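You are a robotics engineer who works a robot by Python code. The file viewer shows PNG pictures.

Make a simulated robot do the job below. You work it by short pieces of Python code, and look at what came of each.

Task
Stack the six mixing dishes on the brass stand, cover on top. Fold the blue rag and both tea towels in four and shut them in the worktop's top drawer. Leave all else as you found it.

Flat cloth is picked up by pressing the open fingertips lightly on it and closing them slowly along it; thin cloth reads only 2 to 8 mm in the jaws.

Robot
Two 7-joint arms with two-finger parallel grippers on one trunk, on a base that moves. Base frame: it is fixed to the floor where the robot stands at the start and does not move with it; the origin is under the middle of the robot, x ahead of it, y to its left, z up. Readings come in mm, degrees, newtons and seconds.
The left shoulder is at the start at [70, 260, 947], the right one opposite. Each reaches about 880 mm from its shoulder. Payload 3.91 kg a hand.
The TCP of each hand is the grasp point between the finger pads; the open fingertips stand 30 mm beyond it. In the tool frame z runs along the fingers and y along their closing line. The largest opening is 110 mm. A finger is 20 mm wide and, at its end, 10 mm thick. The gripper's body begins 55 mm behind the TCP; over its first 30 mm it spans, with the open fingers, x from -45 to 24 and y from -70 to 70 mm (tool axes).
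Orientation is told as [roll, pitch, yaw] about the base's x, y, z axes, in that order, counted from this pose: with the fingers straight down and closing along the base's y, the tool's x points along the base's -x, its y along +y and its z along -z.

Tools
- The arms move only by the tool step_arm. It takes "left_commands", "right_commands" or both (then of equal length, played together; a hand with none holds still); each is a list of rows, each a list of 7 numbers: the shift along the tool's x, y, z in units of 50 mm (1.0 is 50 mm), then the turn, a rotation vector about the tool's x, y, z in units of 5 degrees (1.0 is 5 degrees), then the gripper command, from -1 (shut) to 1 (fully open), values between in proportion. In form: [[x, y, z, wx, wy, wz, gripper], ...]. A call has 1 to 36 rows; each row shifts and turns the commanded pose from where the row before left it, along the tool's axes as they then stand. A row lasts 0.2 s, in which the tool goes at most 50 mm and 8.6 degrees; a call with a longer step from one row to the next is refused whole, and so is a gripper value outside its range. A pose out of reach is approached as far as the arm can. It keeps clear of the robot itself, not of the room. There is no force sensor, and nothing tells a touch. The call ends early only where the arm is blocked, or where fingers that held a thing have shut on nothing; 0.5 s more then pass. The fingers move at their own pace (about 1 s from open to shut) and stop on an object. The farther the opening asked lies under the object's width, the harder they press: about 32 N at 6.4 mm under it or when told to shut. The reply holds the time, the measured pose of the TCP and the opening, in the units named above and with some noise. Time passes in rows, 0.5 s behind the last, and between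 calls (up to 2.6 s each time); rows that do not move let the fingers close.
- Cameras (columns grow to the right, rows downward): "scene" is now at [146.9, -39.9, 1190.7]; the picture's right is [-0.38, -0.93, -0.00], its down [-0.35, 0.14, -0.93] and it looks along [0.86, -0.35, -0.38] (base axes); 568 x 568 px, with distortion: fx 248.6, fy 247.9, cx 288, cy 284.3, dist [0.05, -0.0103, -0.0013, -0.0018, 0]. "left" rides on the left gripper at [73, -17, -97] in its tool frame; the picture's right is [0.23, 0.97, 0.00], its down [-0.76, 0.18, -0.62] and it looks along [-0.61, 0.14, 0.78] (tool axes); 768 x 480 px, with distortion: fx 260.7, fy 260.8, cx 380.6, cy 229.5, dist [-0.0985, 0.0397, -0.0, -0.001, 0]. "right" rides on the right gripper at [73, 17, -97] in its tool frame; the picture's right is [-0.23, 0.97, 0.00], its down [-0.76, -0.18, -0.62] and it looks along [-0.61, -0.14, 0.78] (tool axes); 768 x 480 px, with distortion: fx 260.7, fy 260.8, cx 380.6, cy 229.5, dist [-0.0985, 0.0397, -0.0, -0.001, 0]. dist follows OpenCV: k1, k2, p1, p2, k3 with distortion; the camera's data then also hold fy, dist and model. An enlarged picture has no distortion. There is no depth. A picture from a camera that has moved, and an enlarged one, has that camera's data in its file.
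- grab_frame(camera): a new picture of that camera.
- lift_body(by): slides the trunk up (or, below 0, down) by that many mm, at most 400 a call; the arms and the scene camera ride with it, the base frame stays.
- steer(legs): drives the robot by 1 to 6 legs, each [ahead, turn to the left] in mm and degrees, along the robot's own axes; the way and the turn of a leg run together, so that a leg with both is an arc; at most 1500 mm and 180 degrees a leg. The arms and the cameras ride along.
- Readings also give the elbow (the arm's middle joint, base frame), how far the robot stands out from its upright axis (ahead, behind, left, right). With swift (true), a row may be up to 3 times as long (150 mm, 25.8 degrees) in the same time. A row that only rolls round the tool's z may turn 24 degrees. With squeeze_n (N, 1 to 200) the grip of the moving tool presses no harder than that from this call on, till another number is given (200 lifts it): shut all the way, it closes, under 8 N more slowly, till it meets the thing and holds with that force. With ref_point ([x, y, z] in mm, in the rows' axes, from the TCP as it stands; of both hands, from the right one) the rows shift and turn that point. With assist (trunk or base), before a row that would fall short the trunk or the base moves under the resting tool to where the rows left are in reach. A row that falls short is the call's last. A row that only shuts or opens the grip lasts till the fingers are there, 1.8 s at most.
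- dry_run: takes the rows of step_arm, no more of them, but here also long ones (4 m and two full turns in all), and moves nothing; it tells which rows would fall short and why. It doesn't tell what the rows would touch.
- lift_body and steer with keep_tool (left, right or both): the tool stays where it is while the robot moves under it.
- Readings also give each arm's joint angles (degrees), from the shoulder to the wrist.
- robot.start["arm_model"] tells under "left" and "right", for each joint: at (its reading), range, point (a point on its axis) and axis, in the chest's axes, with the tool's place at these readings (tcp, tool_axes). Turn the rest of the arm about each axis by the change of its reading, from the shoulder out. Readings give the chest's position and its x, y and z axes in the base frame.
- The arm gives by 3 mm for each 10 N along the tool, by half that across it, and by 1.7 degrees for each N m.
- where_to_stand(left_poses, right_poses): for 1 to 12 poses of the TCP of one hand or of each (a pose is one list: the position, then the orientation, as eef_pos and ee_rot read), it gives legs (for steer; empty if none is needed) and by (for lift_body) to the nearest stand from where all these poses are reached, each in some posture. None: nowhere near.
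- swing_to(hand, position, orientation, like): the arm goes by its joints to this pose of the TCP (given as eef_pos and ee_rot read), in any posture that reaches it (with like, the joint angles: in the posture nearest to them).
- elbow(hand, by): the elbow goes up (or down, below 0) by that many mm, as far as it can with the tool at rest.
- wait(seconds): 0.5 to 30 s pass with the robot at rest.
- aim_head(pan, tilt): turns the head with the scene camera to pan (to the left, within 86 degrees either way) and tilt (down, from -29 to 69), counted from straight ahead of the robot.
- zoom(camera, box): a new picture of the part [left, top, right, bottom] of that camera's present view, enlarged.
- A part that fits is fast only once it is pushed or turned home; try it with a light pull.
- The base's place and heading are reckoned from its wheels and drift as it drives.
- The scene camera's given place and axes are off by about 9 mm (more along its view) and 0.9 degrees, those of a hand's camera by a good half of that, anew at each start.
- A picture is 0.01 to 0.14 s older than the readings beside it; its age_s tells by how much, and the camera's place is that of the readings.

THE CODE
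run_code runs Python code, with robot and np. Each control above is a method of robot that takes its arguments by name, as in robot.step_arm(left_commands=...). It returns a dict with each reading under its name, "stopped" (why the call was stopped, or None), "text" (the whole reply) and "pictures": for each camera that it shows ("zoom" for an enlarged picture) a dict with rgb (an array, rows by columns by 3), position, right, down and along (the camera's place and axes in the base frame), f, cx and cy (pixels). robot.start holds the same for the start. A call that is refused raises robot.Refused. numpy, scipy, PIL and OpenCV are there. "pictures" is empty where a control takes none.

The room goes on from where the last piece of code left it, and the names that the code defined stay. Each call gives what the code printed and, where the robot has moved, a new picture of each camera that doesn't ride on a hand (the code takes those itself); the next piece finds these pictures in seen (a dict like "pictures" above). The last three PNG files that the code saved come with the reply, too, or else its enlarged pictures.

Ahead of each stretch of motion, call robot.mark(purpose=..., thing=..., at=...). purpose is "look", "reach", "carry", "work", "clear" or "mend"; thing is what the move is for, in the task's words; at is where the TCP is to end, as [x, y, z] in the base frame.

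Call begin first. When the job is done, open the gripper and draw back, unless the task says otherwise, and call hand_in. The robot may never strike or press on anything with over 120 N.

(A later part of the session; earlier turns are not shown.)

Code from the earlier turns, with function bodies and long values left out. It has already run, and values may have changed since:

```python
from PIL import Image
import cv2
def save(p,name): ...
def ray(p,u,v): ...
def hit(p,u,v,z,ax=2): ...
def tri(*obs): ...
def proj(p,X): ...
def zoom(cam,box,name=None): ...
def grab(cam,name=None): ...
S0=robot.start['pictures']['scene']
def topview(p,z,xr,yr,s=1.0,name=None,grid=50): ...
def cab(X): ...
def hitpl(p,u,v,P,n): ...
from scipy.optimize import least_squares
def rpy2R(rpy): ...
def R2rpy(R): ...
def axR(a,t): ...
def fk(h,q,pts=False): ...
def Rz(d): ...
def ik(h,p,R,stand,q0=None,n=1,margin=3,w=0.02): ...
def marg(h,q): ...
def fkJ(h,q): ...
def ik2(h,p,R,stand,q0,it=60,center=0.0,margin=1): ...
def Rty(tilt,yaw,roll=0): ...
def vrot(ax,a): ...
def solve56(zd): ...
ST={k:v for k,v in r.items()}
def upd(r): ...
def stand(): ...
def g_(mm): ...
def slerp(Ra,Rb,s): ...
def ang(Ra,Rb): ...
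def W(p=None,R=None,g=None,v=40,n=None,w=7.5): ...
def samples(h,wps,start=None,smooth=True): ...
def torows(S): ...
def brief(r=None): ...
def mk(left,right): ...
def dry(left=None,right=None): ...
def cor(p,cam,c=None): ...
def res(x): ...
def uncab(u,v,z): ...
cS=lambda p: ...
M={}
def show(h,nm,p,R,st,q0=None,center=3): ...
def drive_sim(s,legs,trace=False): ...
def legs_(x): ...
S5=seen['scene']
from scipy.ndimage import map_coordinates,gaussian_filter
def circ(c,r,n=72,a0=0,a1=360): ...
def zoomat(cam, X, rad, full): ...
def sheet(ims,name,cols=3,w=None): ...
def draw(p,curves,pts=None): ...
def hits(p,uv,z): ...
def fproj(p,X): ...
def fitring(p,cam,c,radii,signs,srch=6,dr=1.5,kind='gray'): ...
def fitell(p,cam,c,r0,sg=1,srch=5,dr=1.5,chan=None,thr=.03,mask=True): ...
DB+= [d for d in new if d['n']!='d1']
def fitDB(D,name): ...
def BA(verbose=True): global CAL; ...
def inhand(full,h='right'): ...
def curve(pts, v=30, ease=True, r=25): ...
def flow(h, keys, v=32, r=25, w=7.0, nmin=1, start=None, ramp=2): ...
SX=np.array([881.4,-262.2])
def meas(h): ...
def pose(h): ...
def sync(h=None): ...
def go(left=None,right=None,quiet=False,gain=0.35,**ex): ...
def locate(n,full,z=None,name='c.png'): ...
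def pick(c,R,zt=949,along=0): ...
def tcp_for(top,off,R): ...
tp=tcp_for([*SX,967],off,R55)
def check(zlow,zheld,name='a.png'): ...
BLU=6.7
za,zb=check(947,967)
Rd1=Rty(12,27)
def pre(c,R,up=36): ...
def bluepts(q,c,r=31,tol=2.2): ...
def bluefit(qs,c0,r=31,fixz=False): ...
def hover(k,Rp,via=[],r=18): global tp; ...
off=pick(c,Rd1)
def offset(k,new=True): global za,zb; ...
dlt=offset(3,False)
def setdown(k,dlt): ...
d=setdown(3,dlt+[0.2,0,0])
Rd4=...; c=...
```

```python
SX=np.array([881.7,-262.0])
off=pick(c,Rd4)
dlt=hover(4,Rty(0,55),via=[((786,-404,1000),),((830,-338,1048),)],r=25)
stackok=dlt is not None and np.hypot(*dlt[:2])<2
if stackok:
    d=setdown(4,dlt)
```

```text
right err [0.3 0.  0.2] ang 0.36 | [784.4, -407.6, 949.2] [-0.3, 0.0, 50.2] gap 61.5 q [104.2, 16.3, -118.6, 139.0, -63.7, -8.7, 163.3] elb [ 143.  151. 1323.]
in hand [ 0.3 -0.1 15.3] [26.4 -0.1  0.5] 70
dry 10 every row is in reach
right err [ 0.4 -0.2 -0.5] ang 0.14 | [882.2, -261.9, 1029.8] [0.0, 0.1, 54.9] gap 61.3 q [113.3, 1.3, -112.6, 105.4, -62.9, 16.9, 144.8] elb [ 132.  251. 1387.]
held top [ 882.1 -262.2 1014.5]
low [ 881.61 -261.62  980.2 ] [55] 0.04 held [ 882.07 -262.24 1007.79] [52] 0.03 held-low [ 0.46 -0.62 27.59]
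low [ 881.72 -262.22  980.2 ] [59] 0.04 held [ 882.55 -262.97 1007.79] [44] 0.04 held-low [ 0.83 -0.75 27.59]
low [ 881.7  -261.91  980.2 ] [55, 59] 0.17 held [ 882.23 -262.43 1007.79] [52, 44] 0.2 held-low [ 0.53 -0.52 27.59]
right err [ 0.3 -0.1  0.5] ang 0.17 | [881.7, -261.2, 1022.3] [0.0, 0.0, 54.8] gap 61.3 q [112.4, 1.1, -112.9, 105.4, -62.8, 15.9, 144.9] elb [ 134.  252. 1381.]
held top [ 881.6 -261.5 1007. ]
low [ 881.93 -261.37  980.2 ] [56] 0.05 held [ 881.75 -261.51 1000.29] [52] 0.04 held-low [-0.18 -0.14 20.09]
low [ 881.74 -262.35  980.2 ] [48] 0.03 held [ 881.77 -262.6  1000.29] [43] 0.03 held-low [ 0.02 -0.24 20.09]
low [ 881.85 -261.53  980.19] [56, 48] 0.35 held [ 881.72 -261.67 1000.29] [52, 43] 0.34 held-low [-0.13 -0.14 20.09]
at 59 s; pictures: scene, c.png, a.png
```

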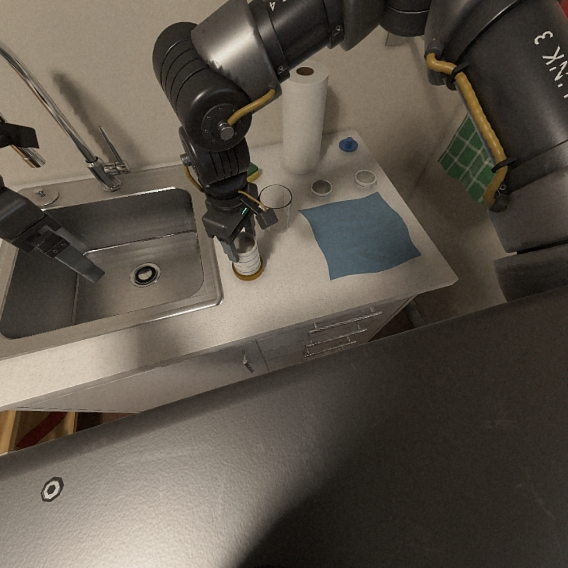

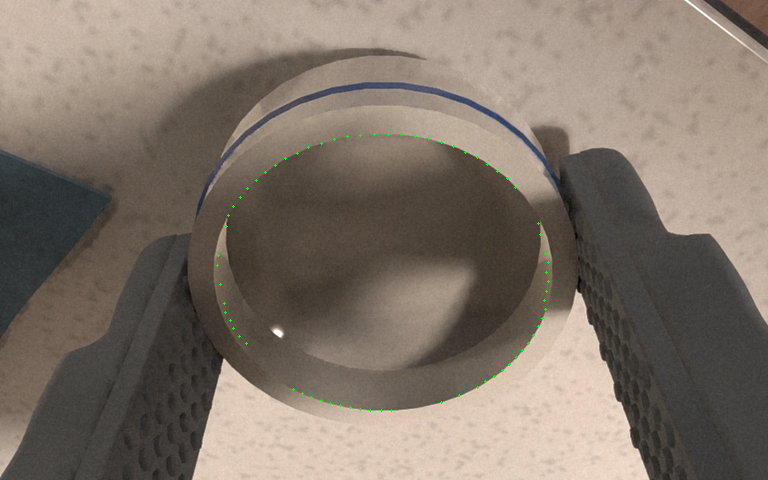

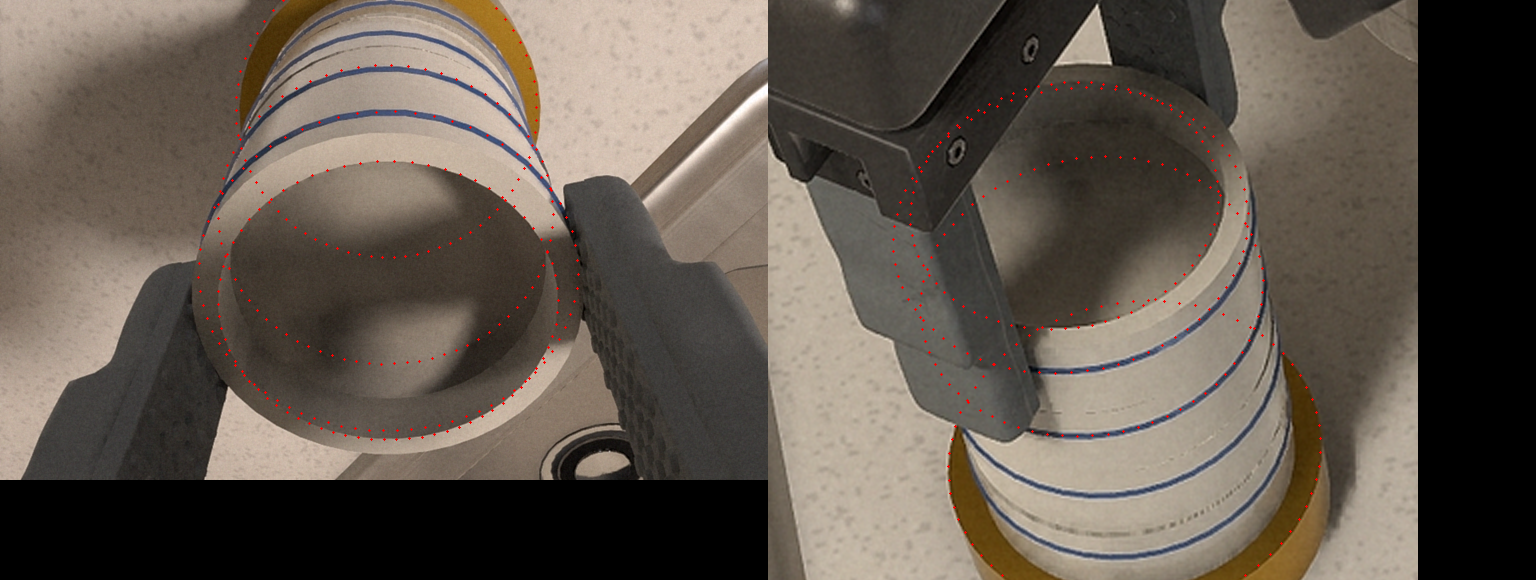

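```python
Sx=grab('scene');Zp=zoom('scene',[250,50,390,200]);q=cor(Zp,'scene')
Image.fromarray(draw(q,[circ([1245,-472,910],55),circ([1245,-472,1140],55)])).save('b.png')
robot.mark(purpose='clear',thing='mixing dish 4',at=[*SX,1062]);go(right=[W(g=g_(82),n=1)])
Rd5=Rty(6,12);p,R=pose('right')
robot.mark(purpose='reach',thing='fifth mixing dish',at=[*M['d5'][:2],949])
w=flow('right',[((*p[:2],1066),),((1000,-400,1066),Rty(4,30)),(pre(M['d5'],Rd5,90)+[-10,5,0],Rd5),(pre(M['d5'],Rd5),)],r=28)
def track(h,S,st=None,q0=None,center=1.0,pr=True):
    q=np.array(ST[h+'_joint angles'] if q0 is None else q0,float);st=st or stand();o=[]
    for p,R,g in S:
        e,q,P=ik2(h,p,R,st,q,it=22,center=center);o.append(np.r_[e,marg(h,q),cab(P[3]),q])
    o=np.array(o)
    if pr: print(h,'max err',o[:,0].max().round(1),'min margin',o[:,1].min().round(),'elbow min v',o[o[:,3].argmin(),2:5],'end q',q.round())
    return o
track('right',w);t=dry(right=w)
if 'every row' in t:
    go(right=w);R6=grab('right','a.png');c=locate('d5',R6)
```

```text
right err [-0.7  0.3  0.1] ang 0.15 | [880.8, -260.9, 1022.1] [-0.1, 0.0, 54.8] gap 82.3 q [112.4, 1.0, -112.8, 105.5, -62.8, 15.8, 145.1] elb [ 134.  252. 1381.]
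right max err 0.0 min margin 20.0 elbow min v [ 119.7   94.7 1346.4] end q [ 105.   25. -123.   76.  -63.   15.  137.]
dry 15 every row is in reach
right err [ 1.   0.2 -0.4] ang 0.31 | [1093.6, -494.9, 984.4] [0.2, -5.8, 12.1] gap 82.3 q [104.6, 24.9, -122.6, 75.7, -63.1, 15.2, 136.3] elb [ 127.   95. 1320.]
d5 [1097.1 -493.4  933.9] [26.4  0.2 -0.1] 66 was [1095.6 -494.5  933.9]
at 63 s; pictures: scene, b.png, a.png, c.png
```

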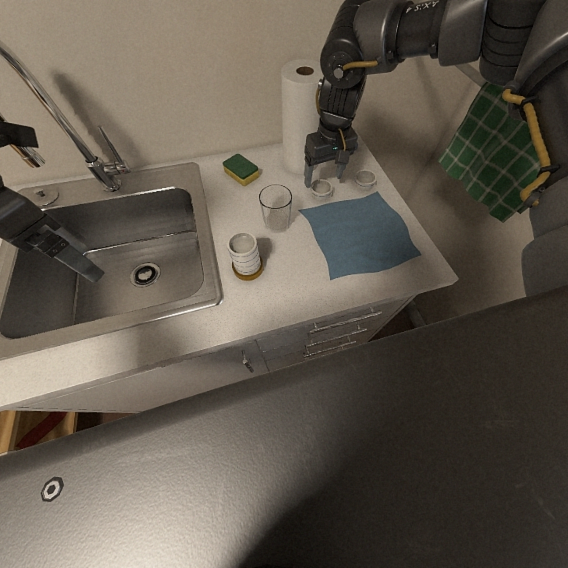

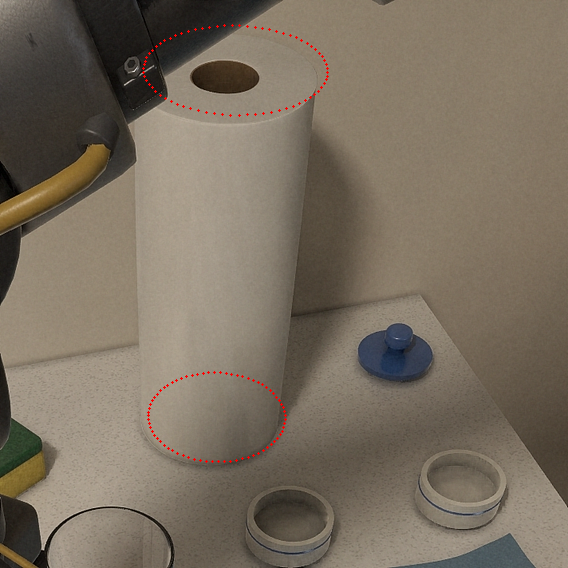

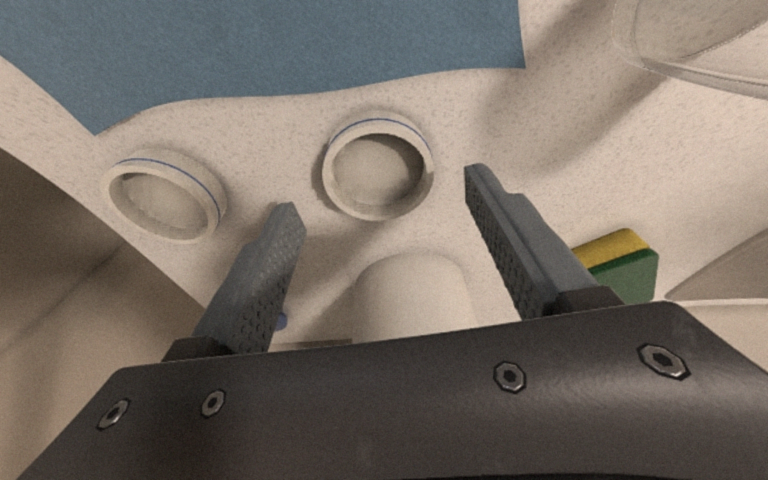

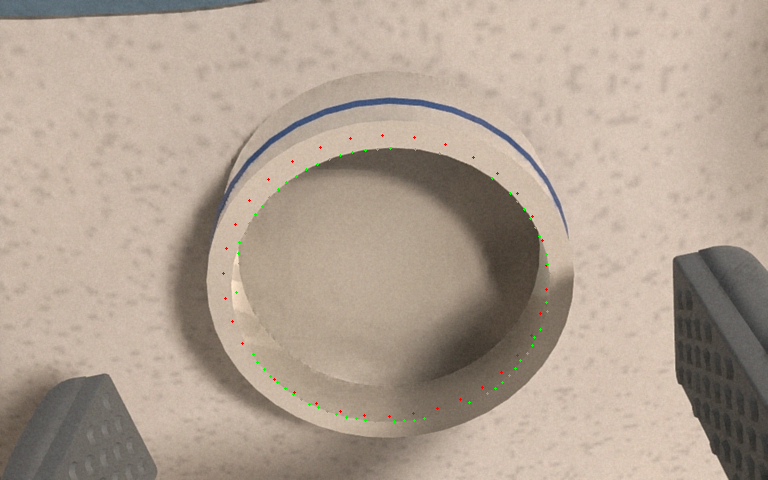

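```python
M['roll']=np.array([1237,-465,910.])
off=pick(c,Rd5)
dlt=hover(5,Rty(6,52),via=[((1082,-487,1062),),((990,-385,1068),Rty(6,30))],r=35)
if dlt is not None and np.hypot(*dlt[:2])<2:
    d=setdown(5,dlt)
```

```text
right err [ 0.4  0.  -0.6] ang 0.18 | [1094.5, -494.0, 948.2] [0.1, -6.1, 12.1] gap 61.3 q [100.6, 24.6, -122.4, 74.4, -60.8, 12.2, 135.9] elb [ 131.   97. 1296.]
in hand [-1.   0.2 14.5] [26.3  0.4  0.2] 74
dry 16 every row is in reach
right err [-0.1  0.1 -0.8] ang 0.18 | [880.2, -264.0, 1048.5] [-0.1, -5.9, 51.9] gap 61.2 q [112.6, 5.6, -106.7, 111.0, -65.6, 10.7, 150.0] elb [ 133.  223. 1385.]
held top [ 881.6 -262.  1034.2]
low [ 881.37 -261.73 1000.2 ] [62] 0.04 held [ 881.88 -261.85 1027.48] [57] 0.03 held-low [ 0.51 -0.11 27.28]
low [ 881.5  -262.67 1000.2 ] [56] 0.03 held [ 882.19 -262.83 1027.48] [44] 0.03 held-low [ 0.69 -0.17 27.28]
low [ 881.43 -261.99 1000.2 ] [62, 56] 0.27 held [ 881.93 -261.99 1027.48] [57, 44] 0.26 held-low [ 0.49  0.   27.28]
right err [-0.2  0.1  0.3] ang 0.19 | [879.5, -263.9, 1041.3] [-0.2, -5.9, 51.9] gap 61.2 q [111.8, 5.5, -107.1, 111.0, -65.5, 9.8, 150.1] elb [ 135.  224. 1380.]
held top [ 880.9 -261.9 1027. ]
low [ 880.97 -260.98 1000.2 ] [56] 0.1 held [ 881.33 -261.68 1020.28] [57] 0.03 held-low [ 0.36 -0.69 20.08]
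low [ 881.4  -262.48 1000.2 ] [49] 0.03 held [ 882.01 -263.29 1020.28] [43] 0.04 held-low [ 0.61 -0.82 20.08]
low [ 881.12 -261.38 1000.2 ] [56, 49] 0.4 held [ 881.4  -261.82 1020.28] [57, 43] 0.43 held-low [ 0.28 -0.44 20.08]
at 70 s; pictures: scene, c.png, a.png
```

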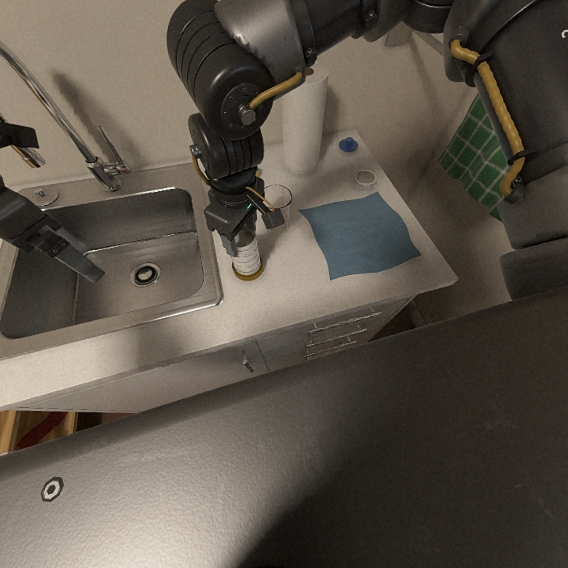

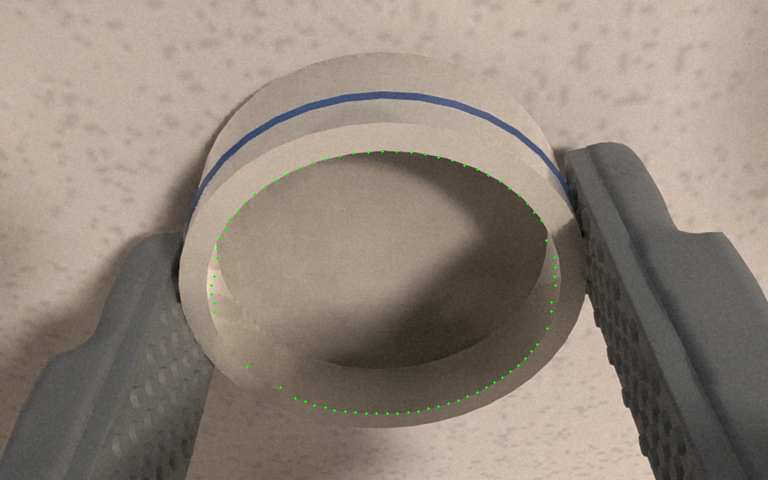

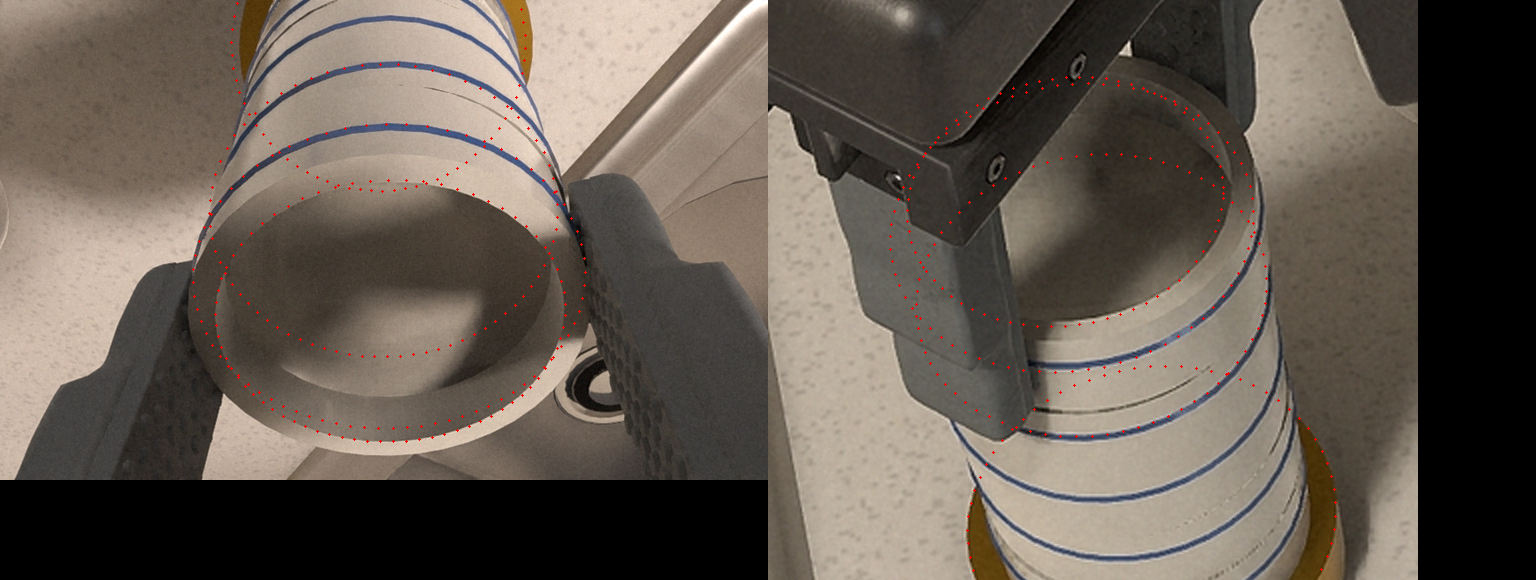

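```python
robot.mark(purpose='clear',thing='mixing dish 5',at=[*SX,1085]);go(right=[W(g=g_(82),n=1)])
Rd6=Rty(0,0);p,R=pose('right')
robot.mark(purpose='reach',thing='sixth mixing dish',at=[*M['d6'][:2],949])
w=flow('right',[((*p[:2],1086),),((1000,-400,1080),Rty(2,28)),((1090,-520,1030),Rty(0,8)),(pre(M['d6'],Rd6,45),Rd6),(pre(M['d6'],Rd6),)],r=30,v=36)
o=track('right',w);t=dry(right=w)
if 'every row' in t and o[:,3].min()>50:
    go(right=w);R6=grab('right','a.png');c=locate('d6',R6)
    Zcv=zoomat('right',M['cover']+[0,0,-15],45,R6);save(Zcv,'b.png')
```

```text
right err [ 0.1  0.3 -0. ] ang 0.13 | [879.7, -263.6, 1041.1] [-0.2, -5.9, 51.9] gap 82.2 q [111.7, 5.4, -107.1, 111.0, -65.5, 9.8, 150.0] elb [ 135.  224. 1380.]
right max err 0.0 min margin 16.0 elbow min v [ 115.6   64.8 1308.2] end q [ 104.   30. -129.   58.  -68.   27.  126.]
dry 16 every row is in reach
right err [ 1.  -0.1 -1.4] ang 0.58 | [1112.5, -628.4, 983.6] [0.3, 0.3, 0.4] gap 82.2 q [103.3, 29.3, -129.5, 57.0, -67.8, 27.7, 124.8] elb [ 117.   66. 1307.]
d6 [1113.1 -628.4  933.9] [26.3  0.2 -0.2] 75 was [1111.5 -628.3  933.9]
at 75 s; pictures: scene, a.png, c.png, b.png
```

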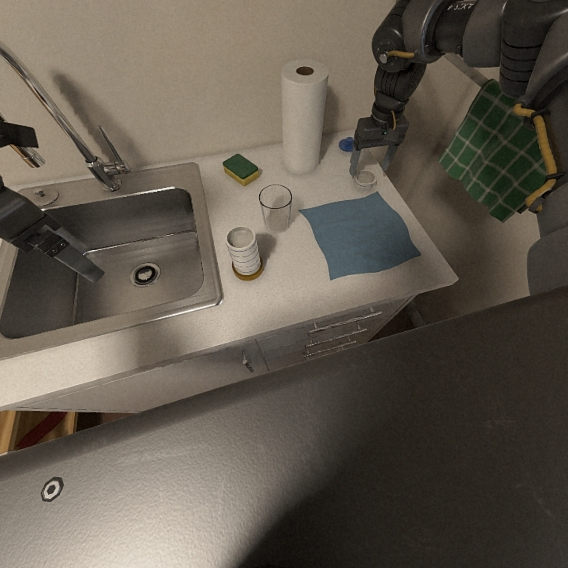

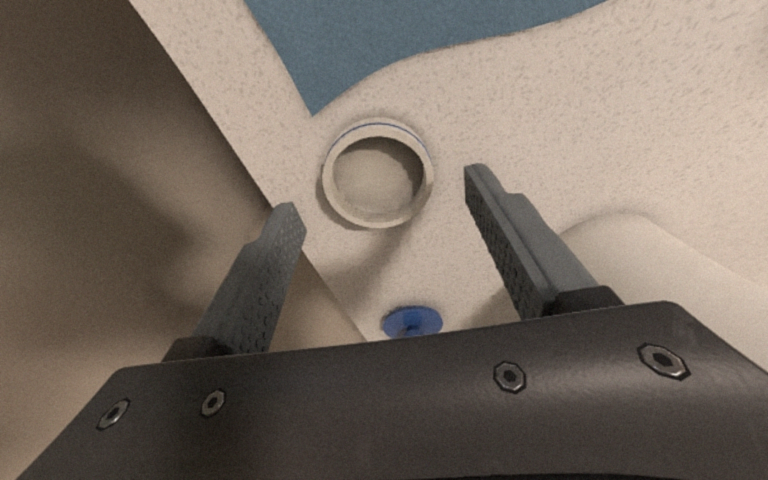

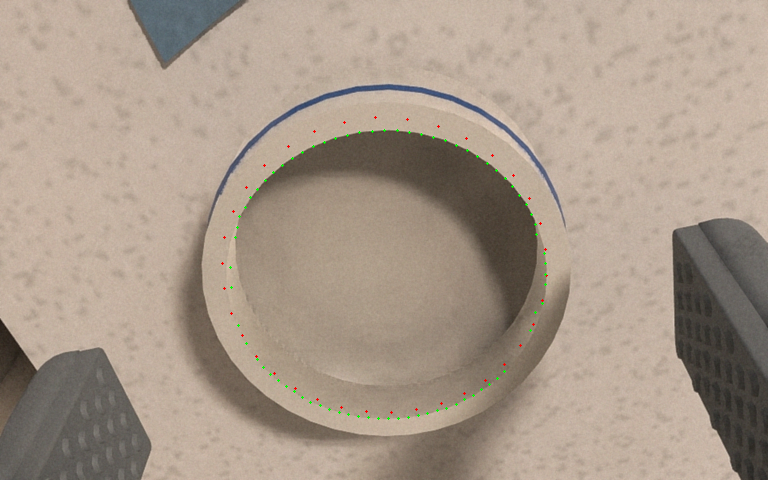

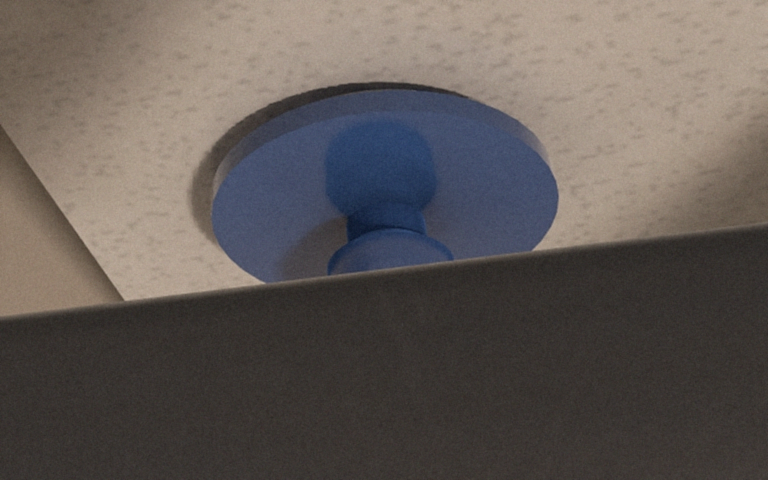

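```python
off=pick(c,Rd6)
via=[((1108,-615,1000),),((1085,-510,1060),Rty(0,10)),((990,-385,1088),Rty(0,30))]
tp=tcp_for([*SX,1047],off,Rty(0,52))
o=track('right',flow('right',via+[(tp+[0,0,26],Rty(0,52))],r=30))
if o[:,3].min()>50:
    dlt=hover(6,Rty(0,52),via=via,r=30)
    if dlt is not None and np.hypot(*dlt[:2])<2:
        d=setdown(6,dlt)
```

```text
right err [ 0.9  0.2 -0.7] ang 0.2 | [1114.0, -628.2, 948.3] [0.2, 0.0, 0.0] gap 61.5 q [97.7, 29.4, -125.1, 53.9, -67.6, 23.6, 123.3] elb [ 121.   67. 1278.]
in hand [ 0.7  0.3 14.4] [26.2  0.4 -0.2] 62
right max err 0.0 min margin 13.0 elbow min v [ 117.2   64.9 1300.8] end q [ 121.    2. -113.  106.  -61.   25.  148.]
dry 18 every row is in reach
right err [-0.1  1.1 -0.3] ang 0.3 | [882.2, -260.5, 1069.1] [-0.2, 0.1, 52.2] gap 61.5 q [115.9, 2.5, -107.7, 104.9, -67.6, 20.8, 146.4] elb [ 124.  244. 1404.]
held top [ 881.6 -260.9 1054.7]
low [ 881.62 -261.27 1020.2 ] [56] 0.06 held [ 882.15 -260.75 1047.99] [56] 0.07 held-low [ 0.52  0.52 27.79]
low [ 880.88 -262.26 1020.2 ] [58] 0.03 held [ 880.94 -261.64 1047.99] [45] 0.03 held-low [ 0.06  0.63 27.79]
low [ 881.52 -261.43 1019.83] [56, 58] 0.69 held [ 881.89 -260.64 1047.16] [56, 45] 1.34 held-low [ 0.38  0.79 27.33]
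right err [0.7 0.3 0.5] ang 0.14 | [882.7, -261.6, 1061.5] [-0.1, 0.0, 52.2] gap 61.5 q [115.0, 2.5, -108.1, 105.0, -67.4, 19.8, 146.5] elb [ 126.  244. 1398.]
held top [ 882.1 -262.  1047.1]
low [ 881.53 -261.97 1020.2 ] [56] 0.04 held [ 882.63 -262.09 1040.39] [52] 0.03 held-low [ 1.11 -0.12 20.19]
low [ 881.31 -262.86 1020.2 ] [50] 0.03 held [ 882.25 -262.9  1040.39] [45] 0.03 held-low [ 0.93 -0.03 20.19]
low [ 881.45 -262.16 1020.19] [56, 50] 0.32 held [ 882.41 -262.13 1040.38] [52, 45] 0.36 held-low [ 0.96  0.03 20.19]
at 83 s; pictures: scene, c.png, a.png
```

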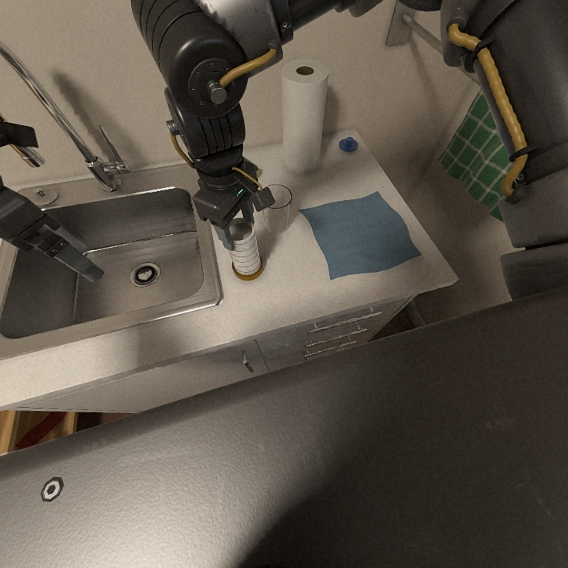

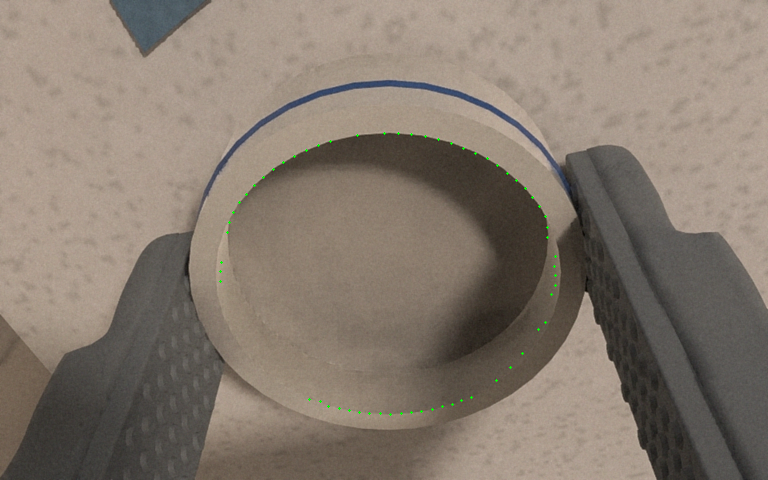

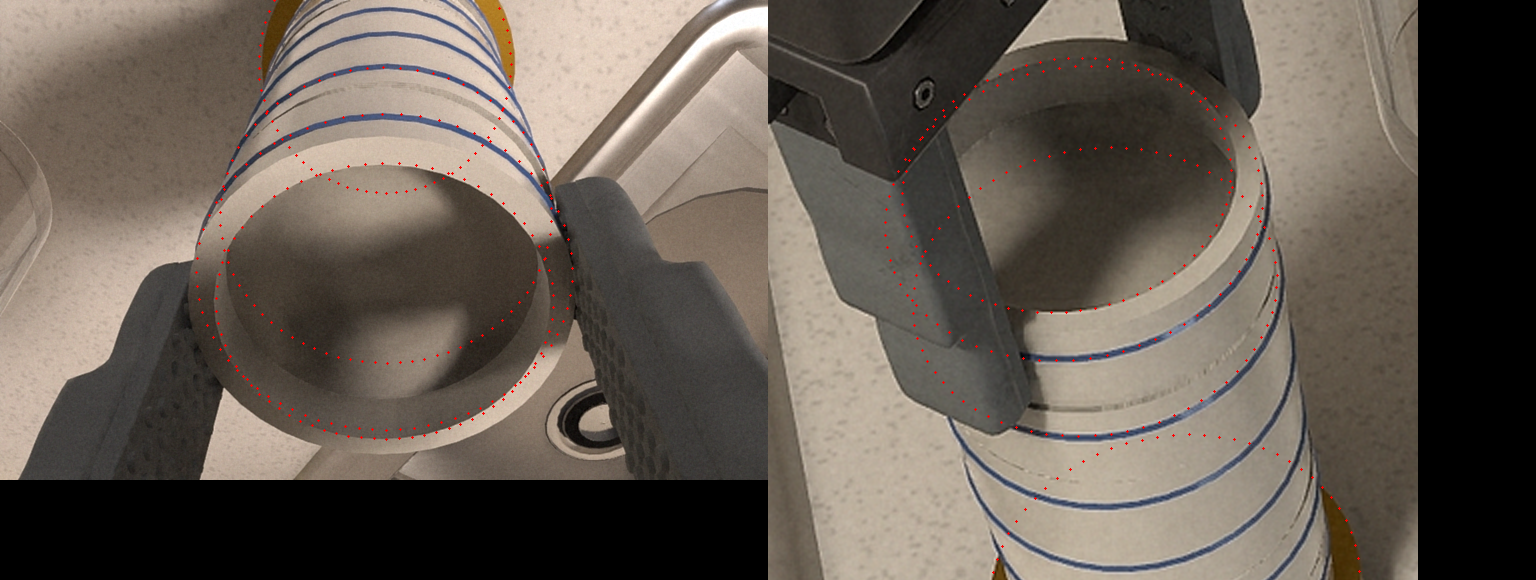

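```python
Zcs=zoom('scene',[320,117,378,175])
Zc0=[d for d in DB if d['n']=='cover'][0]['p']
qa,qb,qc=cor(Zc0,'right'),cor(Zcv,'right'),cS(Zcs)
X=tri((qa,385,259),(cS(Zp),398,333));print('knob top',X)
def covmodel(c,zk=938):
    return [circ([*c,918],31),circ([*c,914],31,36),circ([*c,zk],10.5,24),circ([*c,zk-9],11.3,24)]
cc=hit(qb,385,205,918);print(cc)
sheet([draw(q,covmodel([1284,-631.5])) for q in(qa,qb,qc)],'a.png',2)
```

```text
knob top (array([1307.6, -639.9,  920.5]), [0.1, 0.1])
[1282.5 -630.6  918. ]
at 83 s; pictures: a.png
```

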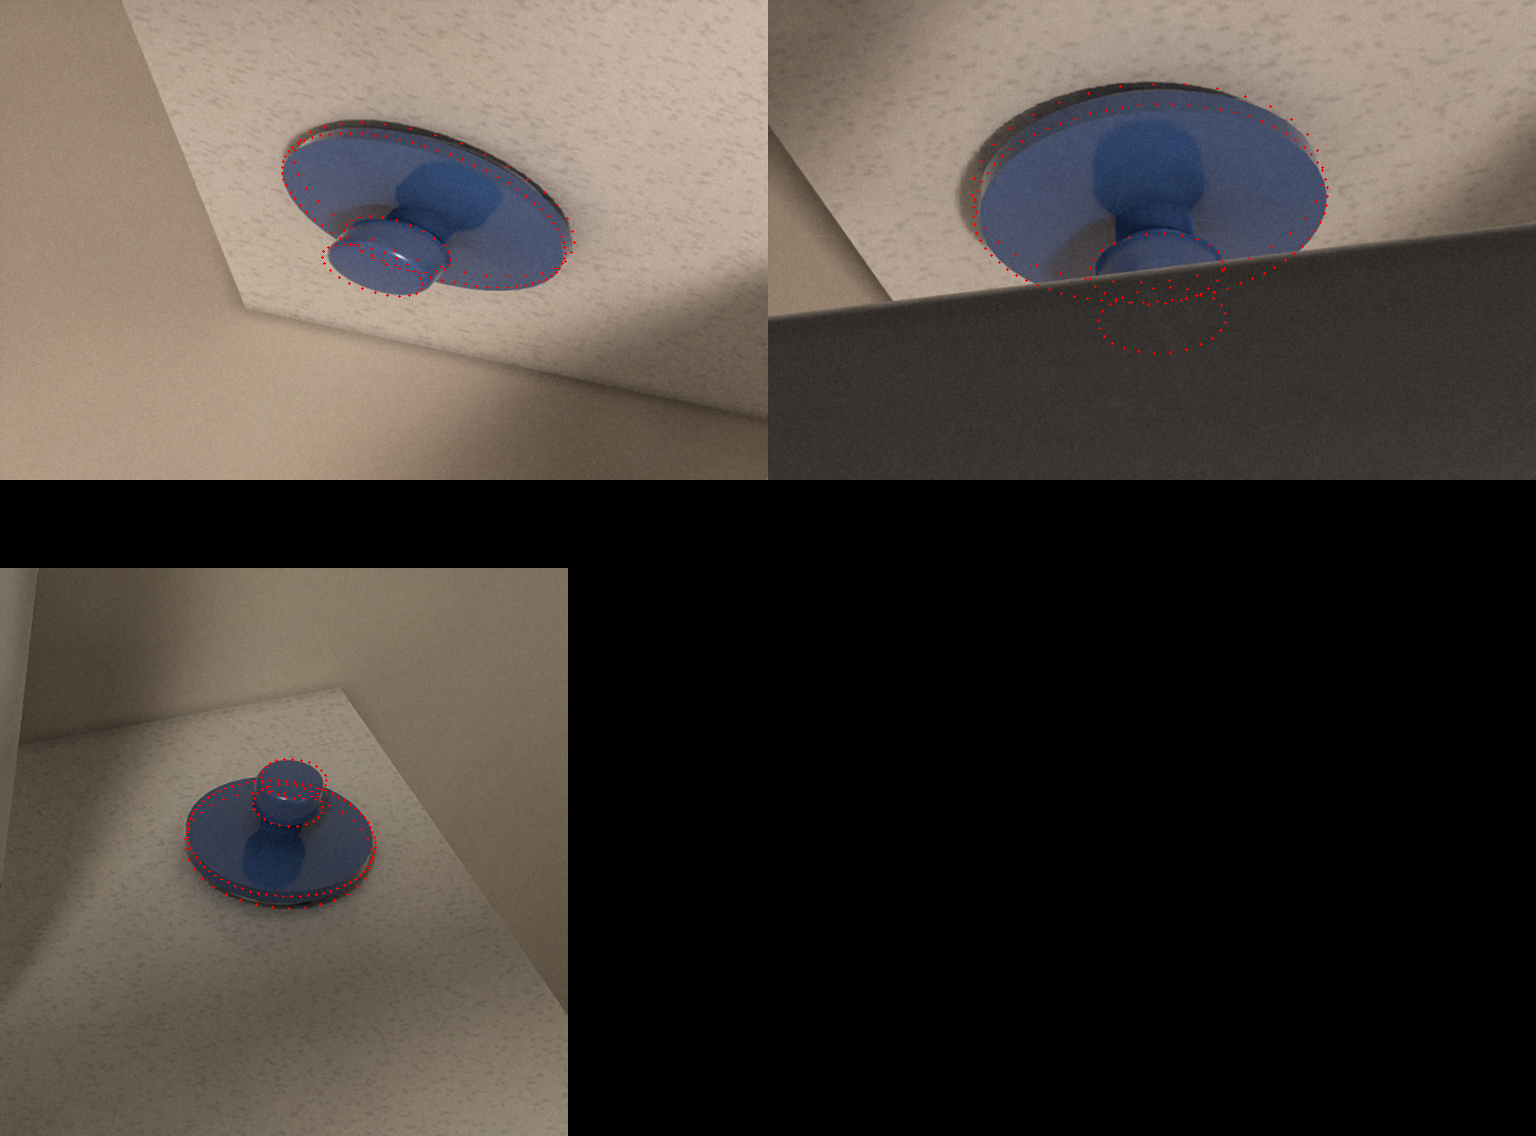

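```python
CV=np.array([1284.5,-631.5,933.5]);Rcv=Rty(38,-4)
tcv=CV-24*Rcv[:,2]
robot.mark(purpose='clear',thing='mixing dish 6',at=[*SX,1105]);go(right=[W(g=g_(82),n=1)])
p,R=pose('right')
w=flow('right',[((*p[:2],1106),),((1000,-400,1095),Rty(2,28),g_(50)),((1105,-555,1040),Rty(6,5)),((1170,-622,1005),Rty(20,-4)),(tcv-40*Rcv[:,2],Rcv)],r=30,v=36)
o=track('right',w);t=dry(right=w);print(o[:,:5])
track('right',[(tcv,Rcv,1)],q0=o[-1,5:])
if 'every row' in t and o[:,3].min()>50:
    robot.mark(purpose='reach',thing='cover',at=[float(x) for x in tcv])
    go(right=w);R6=grab('right','a.png')
    Zcv2=zoomat('right',[*CV[:2],925],42,R6);Image.fromarray(draw(cor(Zcv2,'right'),covmodel(CV[:2]))).save('b.png')
```

```text
right err [-0.  -0.1 -0.8] ang 0.12 | [882.2, -261.9, 1060.4] [-0.1, 0.1, 52.2] gap 81.5 q [114.9, 2.6, -108.1, 105.2, -67.4, 19.7, 146.5] elb [ 127.  243. 1398.]
right max err 0.0 min margin 19.0 elbow min v [ 104.1   36.9 1280.2] end q [  94.   35. -114.   58.  -42.   -8.  126.]
dry 19 every row is in reach
[[   0.    18.7  124.1  245.4 1404.1]
 [   0.    19.7  118.3  245.5 1416.3]
 [   0.    20.1  108.6  241.8 1434.7]
 [   0.    20.4  105.   218.8 1440.9]
 [   0.    20.6  104.7  196.4 1438.7]
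 [   0.    20.6  103.9  175.8 1435.3]
 [   0.    20.3  102.9  157.3 1430.8]
 [   0.    19.9  102.2  140.6 1424.6]
 [   0.    19.7  102.2  124.  1415.3]
 [   0.    19.5  102.3  108.3 1404. ]
 [   0.    19.2  102.6   94.7 1391.9]
 [   0.    18.9  103.2   83.4 1379. ]
 [   0.    18.7  104.6   75.1 1365.4]
 [   0.    19.5  105.4   66.3 1350.5]
 [   0.    22.   102.8   52.3 1334.3]
 [   0.    23.9  101.5   42.3 1316.4]
 [   0.    26.1  102.3   37.9 1298.4]
 [   0.    28.5  104.1   36.9 1280.2]
 [   0.    30.6  105.7   37.6 1265.8]
 [   0.    32.6  106.3   37.9 1256.8]]
right max err 0.0 min margin 33.0 elbow min v [ 123.4   71.7 1224.8] end q [  88.   29. -114.   43.  -39.   -3.  121.]
at 83 s; pictures: scene
```

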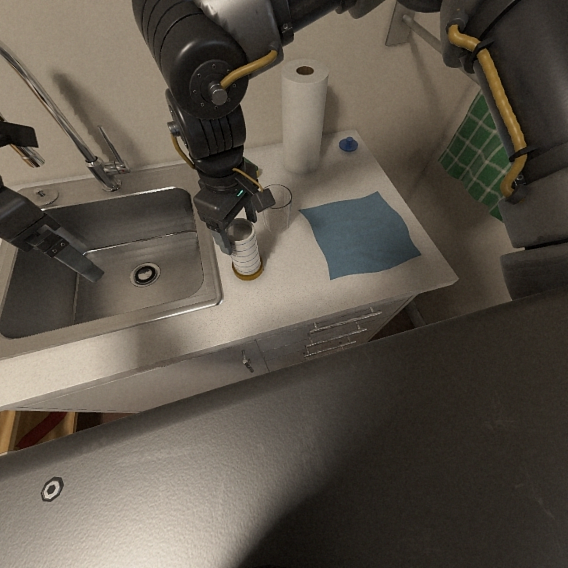

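```python
def shifted(p,d=(-8,-1,0)):
    q=dict(p);q['position']=q['position']+np.array(d);return q
X=tri((shifted(cS(S0)),364.3,160.7),(cS(S5),524,10));print('red bl',X,cab(X[0]))
X=tri((shifted(cS(S0)),359,226),(cS(S5),438,161));print('green bl',X,cab(X[0]))
X=tri((shifted(cS(S0)),403,230),(cS(S5),501,221));print('green br',X,cab(X[0]))
X=tri((shifted(cS(S0)),364,185),(cS(S5),490,80));print('green tl',X,cab(X[0]))
print('corner',hit(cS(S5),457,281,910),cab(hit(cS(S5),457,281,910)),cab(hit(cS(Zp),421,294,910)))
Rcv=Rty(31,-4);tcv=CV-24*Rcv[:,2]
w=flow('right',[((*p[:2],1106),),((1000,-400,1095),Rty(2,28),g_(50)),((1110,-555,1040),Rty(4,5)),((1185,-620,1005),Rty(15,-4)),(tcv+[-12,0,32],Rcv)],r=30,v=36)
o=track('right',w);t=dry(right=w+[(tcv,Rcv,g_(50))])
track('right',[(tcv,Rcv,1)],q0=o[-1,5:]);
```

```text
red bl (array([1042.8, -765.8, 1265.7]), [0.1, 0.1]) [ 270.3  -47.3 1265.7]
green bl (array([1041.1, -769.5, 1011.4]), [0.4, 0.4]) [ 268.3  -50.9 1011.4]
green br (array([ 825.7, -796.4, 1023.3]), [0.4, 0.4]) [  51.2  -55.  1023.3]
green tl (array([1037. , -772.8, 1177.2]), [0.9, 0.9]) [ 263.8  -53.7 1177.2]
corner [ 756.8 -738.4  910. ] [-11.2   9.8 910. ] [608.2   0.6 910. ]
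right max err 0.0 min margin 18.0 elbow min v [ 119.5   76.8 1315.1] end q [  94.   26. -119.   38.  -47.    8.  123.]
dry 20 every row is in reach
right max err 0.0 min margin 22.0 elbow min v [ 143.5  127.8 1217.8] end q [  88.   20. -121.   24.  -44.   15.  120.]
at 83 s; pictures: scene
```

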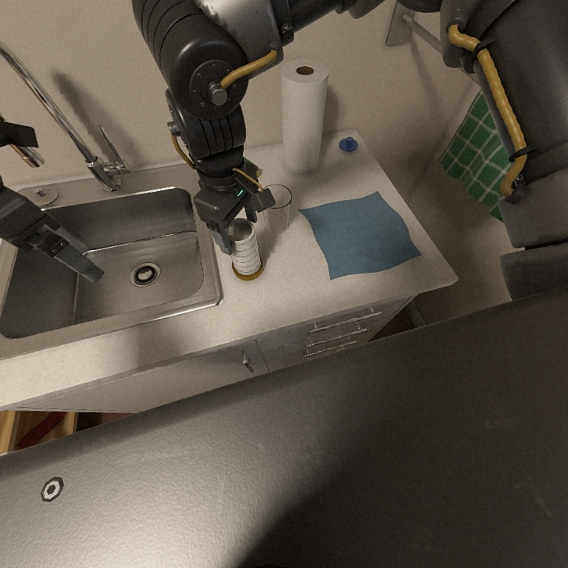

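```python
robot.mark(purpose='reach',thing='cover',at=[float(x) for x in tcv])
go(right=w);R6=grab('right','a.png')
Zcv2=zoomat('right',[*CV[:2],925],42,R6);Image.fromarray(draw(cor(Zcv2,'right'),covmodel(CV[:2]))).save('b.png')
```

```text
right err [-1.  -1.4 -0.8] ang 0.14 | [1259.2, -632.0, 985.3] [0.0, -30.9, -4.1] gap 49.9 q [95.3, 25.7, -125.2, 40.6, -43.7, 10.6, 127.6] elb [ 131.   90. 1262.]
at 88 s; pictures: scene, a.png, b.png
```

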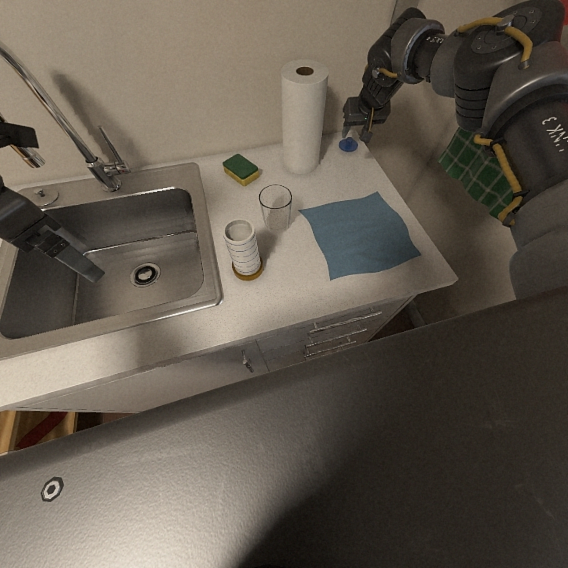

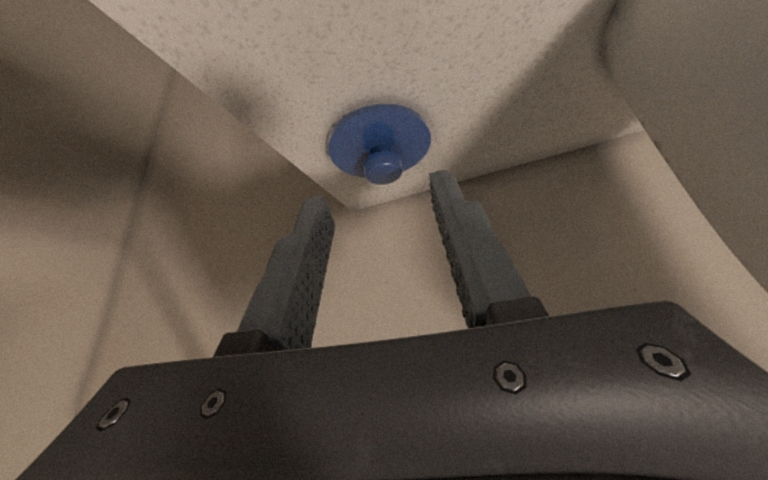

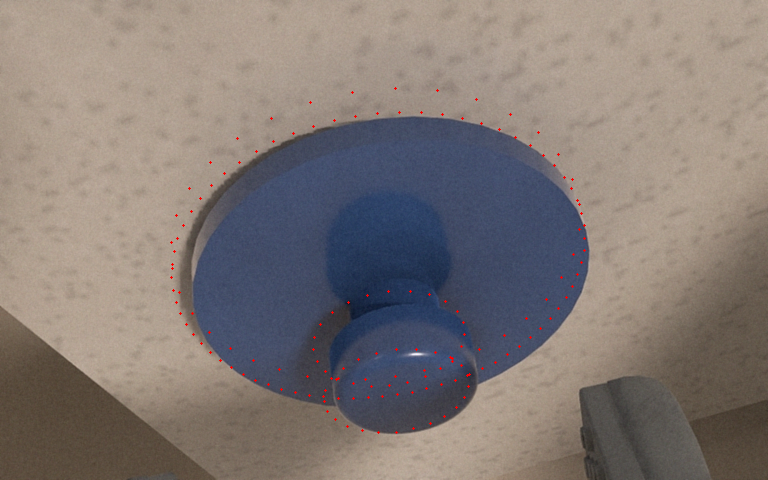

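```python
def bluecont(p,thr=0.0):
    im=gaussian_filter(np.asarray(p['rgb']).astype(float),(1,1,0));b=np.log(im[...,2]+5)-np.log(im[...,0]+5)
    m=(b>thr).astype(np.uint8);cs,_=cv2.findContours(m,cv2.RETR_EXTERNAL,cv2.CHAIN_APPROX_NONE);c=max(cs,key=cv2.contourArea)[:,0].astype(float)
    return c[::max(1,len(c)//90)]
def sil(q,x,pts,Rm=np.eye(3)):
    cx,cy,z0,z1,r,k0,k1,rk=x;d=[]
    for a,b,rr in((z0,z1,r),(k0,k1-.7,rk)):
        H=cv2.convexHull(fproj(q,np.vstack([circ([cx,cy,a],rr,120),circ([cx,cy,b],rr,120)])).astype(np.float32))
        d.append([cv2.pointPolygonTest(H,(float(u),float(v)),True) for u,v in pts])
    return np.max(d,0)*np.linalg.norm(q['position']-[cx,cy,z1])/q['f']
qd=cor(Zcv2,'right');views=[(q,bluecont(q,.12)) for q in(qa,qb,qc,qd)]
def res(x):
    o=[]
    for i,(q,pts) in enumerate(views):
        y=x[:8].copy();y[:2]+=x[8+2*i:10+2*i];o.append(sil(q,y,pts)/.3)
    return np.concatenate(o+[x[8:]/np.repeat([.5,.3,.5,.1],2)])
f=least_squares(res,np.r_[1286,-630,915,919,30.7,929,938,11,np.zeros(8)],loss='cauchy',diff_step=None,x_scale=1,jac=lambda x:np.array([(res(x+.05*e)-res(x-.05*e))/.1 for e in np.eye(16)]).T)
print(f.x);COV=f.x[:8].copy()
```

```text
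[1286.9 -630.9  913.3  917.2   30.4  930.7  936.2    9.9   -0.    -1.2   -0.6   -0.3    0.4   -1.     2.6    0. ]
at 88 s; pictures: none, as the robot has not moved
```

```python
CV=np.array([1288,-630.9,933.5]);tcv=CV-23.5*Rcv[:,2]
go(right=flow('right',[(tcv,Rcv)],v=18,ramp=1)+[(tcv,Rcv,-1)],squeeze_n=15)
R7=grab('right');Zcv3=zoomat('right',[*CV[:2],925],42,R7);qe=cor(Zcv3,'right')
def covm(x,n=48): return [circ([x[0],x[1],x[2]],x[4],n),circ([x[0],x[1],x[3]],x[4],n),circ([x[0],x[1],x[5]],x[7],24),circ([x[0],x[1],x[6]],x[7],24)]
x=COV.copy();x[:2]=CV[:2];Image.fromarray(draw(qe,covm(x))).save('b.png')
PG=meas('right')
via=[(tcv+[-12,0,45],),((1190,-612,1035),Rty(19,-2)),((1120,-530,1085),Rty(16,8)),((1000,-385,1115),Rty(25,30))]
Rcp=Rty(31,50);tp=np.r_[SX,1047+(933.5-913.5)]-23.5*Rcp[:,2]
o=track('right',flow('right',via+[(tp+[0,0,26],Rcp),(tp+[0,0,8],)],r=30));print(o[:,:5])
```

```text
right err [-0.6 -0.3 -0.5] ang 0.22 | [1275.3, -630.4, 953.1] [0.1, -31.2, -4.1] gap 21.1 q [88.4, 18.9, -127.7, 23.8, -40.2, 18.4, 125.4] elb [ 145.  132. 1218.]
right max err 0.0 min margin 11.0 elbow min v [  86.9   49.5 1377.2] end q [ 118.   15. -106.  131.  -56.  -14.  161.]
[[   0.    19.8  145.3  135.3 1215.4]
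 [   0.    23.5  143.1  124.4 1227.1]
 [   0.    27.8  137.5  105.1 1246.6]
 [   0.    31.2  127.9   82.1 1270.8]
 [   0.    25.1  121.    70.1 1288.2]
 [   0.    19.3  116.2   64.7 1303.7]
 [   0.    16.9  108.5   54.9 1317.9]
 [   0.    15.6  103.5   51.7 1331.7]
 [   0.    15.    99.4   51.9 1346.5]
 [   0.    15.    96.1   54.3 1360.6]
 [   0.    16.5   90.3   50.4 1369.9]
 [   0.    17.9   86.9   49.5 1377.2]
 [   0.    19.1   85.    51.3 1383.9]
 [   0.    20.2   84.7   55.8 1390.3]
 [   0.    21.1   85.5   62.7 1396.7]
 [   0.    21.3   87.2   71.5 1402.7]
 [   0.    19.5   89.5   80.5 1406.8]
 [   0.    17.6   92.7   91.2 1410.2]
 [   0.    15.8   96.4  104.7 1413.8]
 [   0.    14.   100.3  120.9 1417.8]
 [   0.    12.3  104.   140.  1421.8]
 [   0.    10.7  108.5  155.7 1420.7]
 [   0.    10.9  112.4  158.4 1414.2]]
at 91 s; pictures: scene, b.png
```

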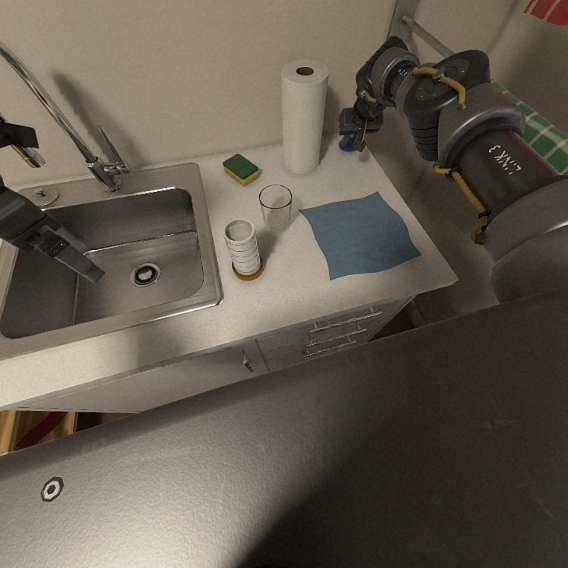

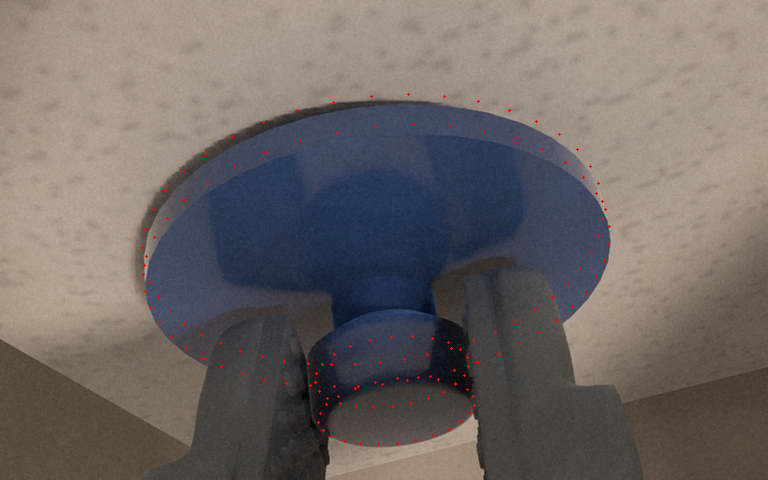

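```python
offc=PG[1].T@(np.array([1288,-630.6,914.5])-PG[0]);print(offc)
SX=np.array([882.3,-262.3])
tp=tcp_for([*SX,1047],offc,Rcp)
via=[(tcv+[-10,0,40],),((1192,-612,1030),Rty(15,-2)),((1115,-530,1080),Rty(9,8)),((1000,-385,1115),Rty(19,30))]
w=flow('right',via+[(tp+[0,0,28],Rcp),(tp+[0,0,9],)],r=30)
o=track('right',w);t=dry(right=w)
if 'every row' in t and o[:,3].min()>55:
    robot.mark(purpose='carry',thing='cover onto the stack',at=[float(x) for x in tp])
    go(right=w)
    def covcheck():
        global za,zb
        Rf=grab('right');Sf=grab('scene');pm,Rm=meas('right');b=pm+Rm@offc
        za=zoomat('right',[*SX,1053],42,Rf);zb=zoomat('scene',[*SX,1045],45,Sf)
        cv=[circ([*SX,1047-BLU],31),circ([*SX,1047],31),circ(b,30.6),circ(b+[0,0,4],30.6)];print('cover bottom',b)
        qb=cor(zb,'scene');ib=cv2.resize(np.asarray(zb['rgb']),None,fx=2,fy=2,interpolation=cv2.INTER_CUBIC);qb.update(rgb=ib,f=qb['f']*2,cx=qb['cx']*2+.5,cy=qb['cy']*2+.5)
        sheet([draw(cor(za,'right'),cv),draw(qb,cv)[280:860,250:900]],'a.png',2);return b
    b=covcheck()
```

```text
[ 9.1  0.6 39.6]
right max err 0.0 min margin 11.0 elbow min v [  94.4   71.6 1387.6] end q [ 118.   16. -107.  131.  -56.  -14.  161.]
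dry 22 every row is in reach
right err [-0.2  0.  -0. ] ang 0.3 | [874.5, -272.3, 1094.6] [0.3, -31.0, 49.7] gap 21.1 q [112.9, 16.8, -99.2, 131.1, -63.5, -14.4, 161.1] elb [ 122.  151. 1387.]
cover bottom [ 882.  -262.2 1056. ]
at 96 s; pictures: scene, a.png
```

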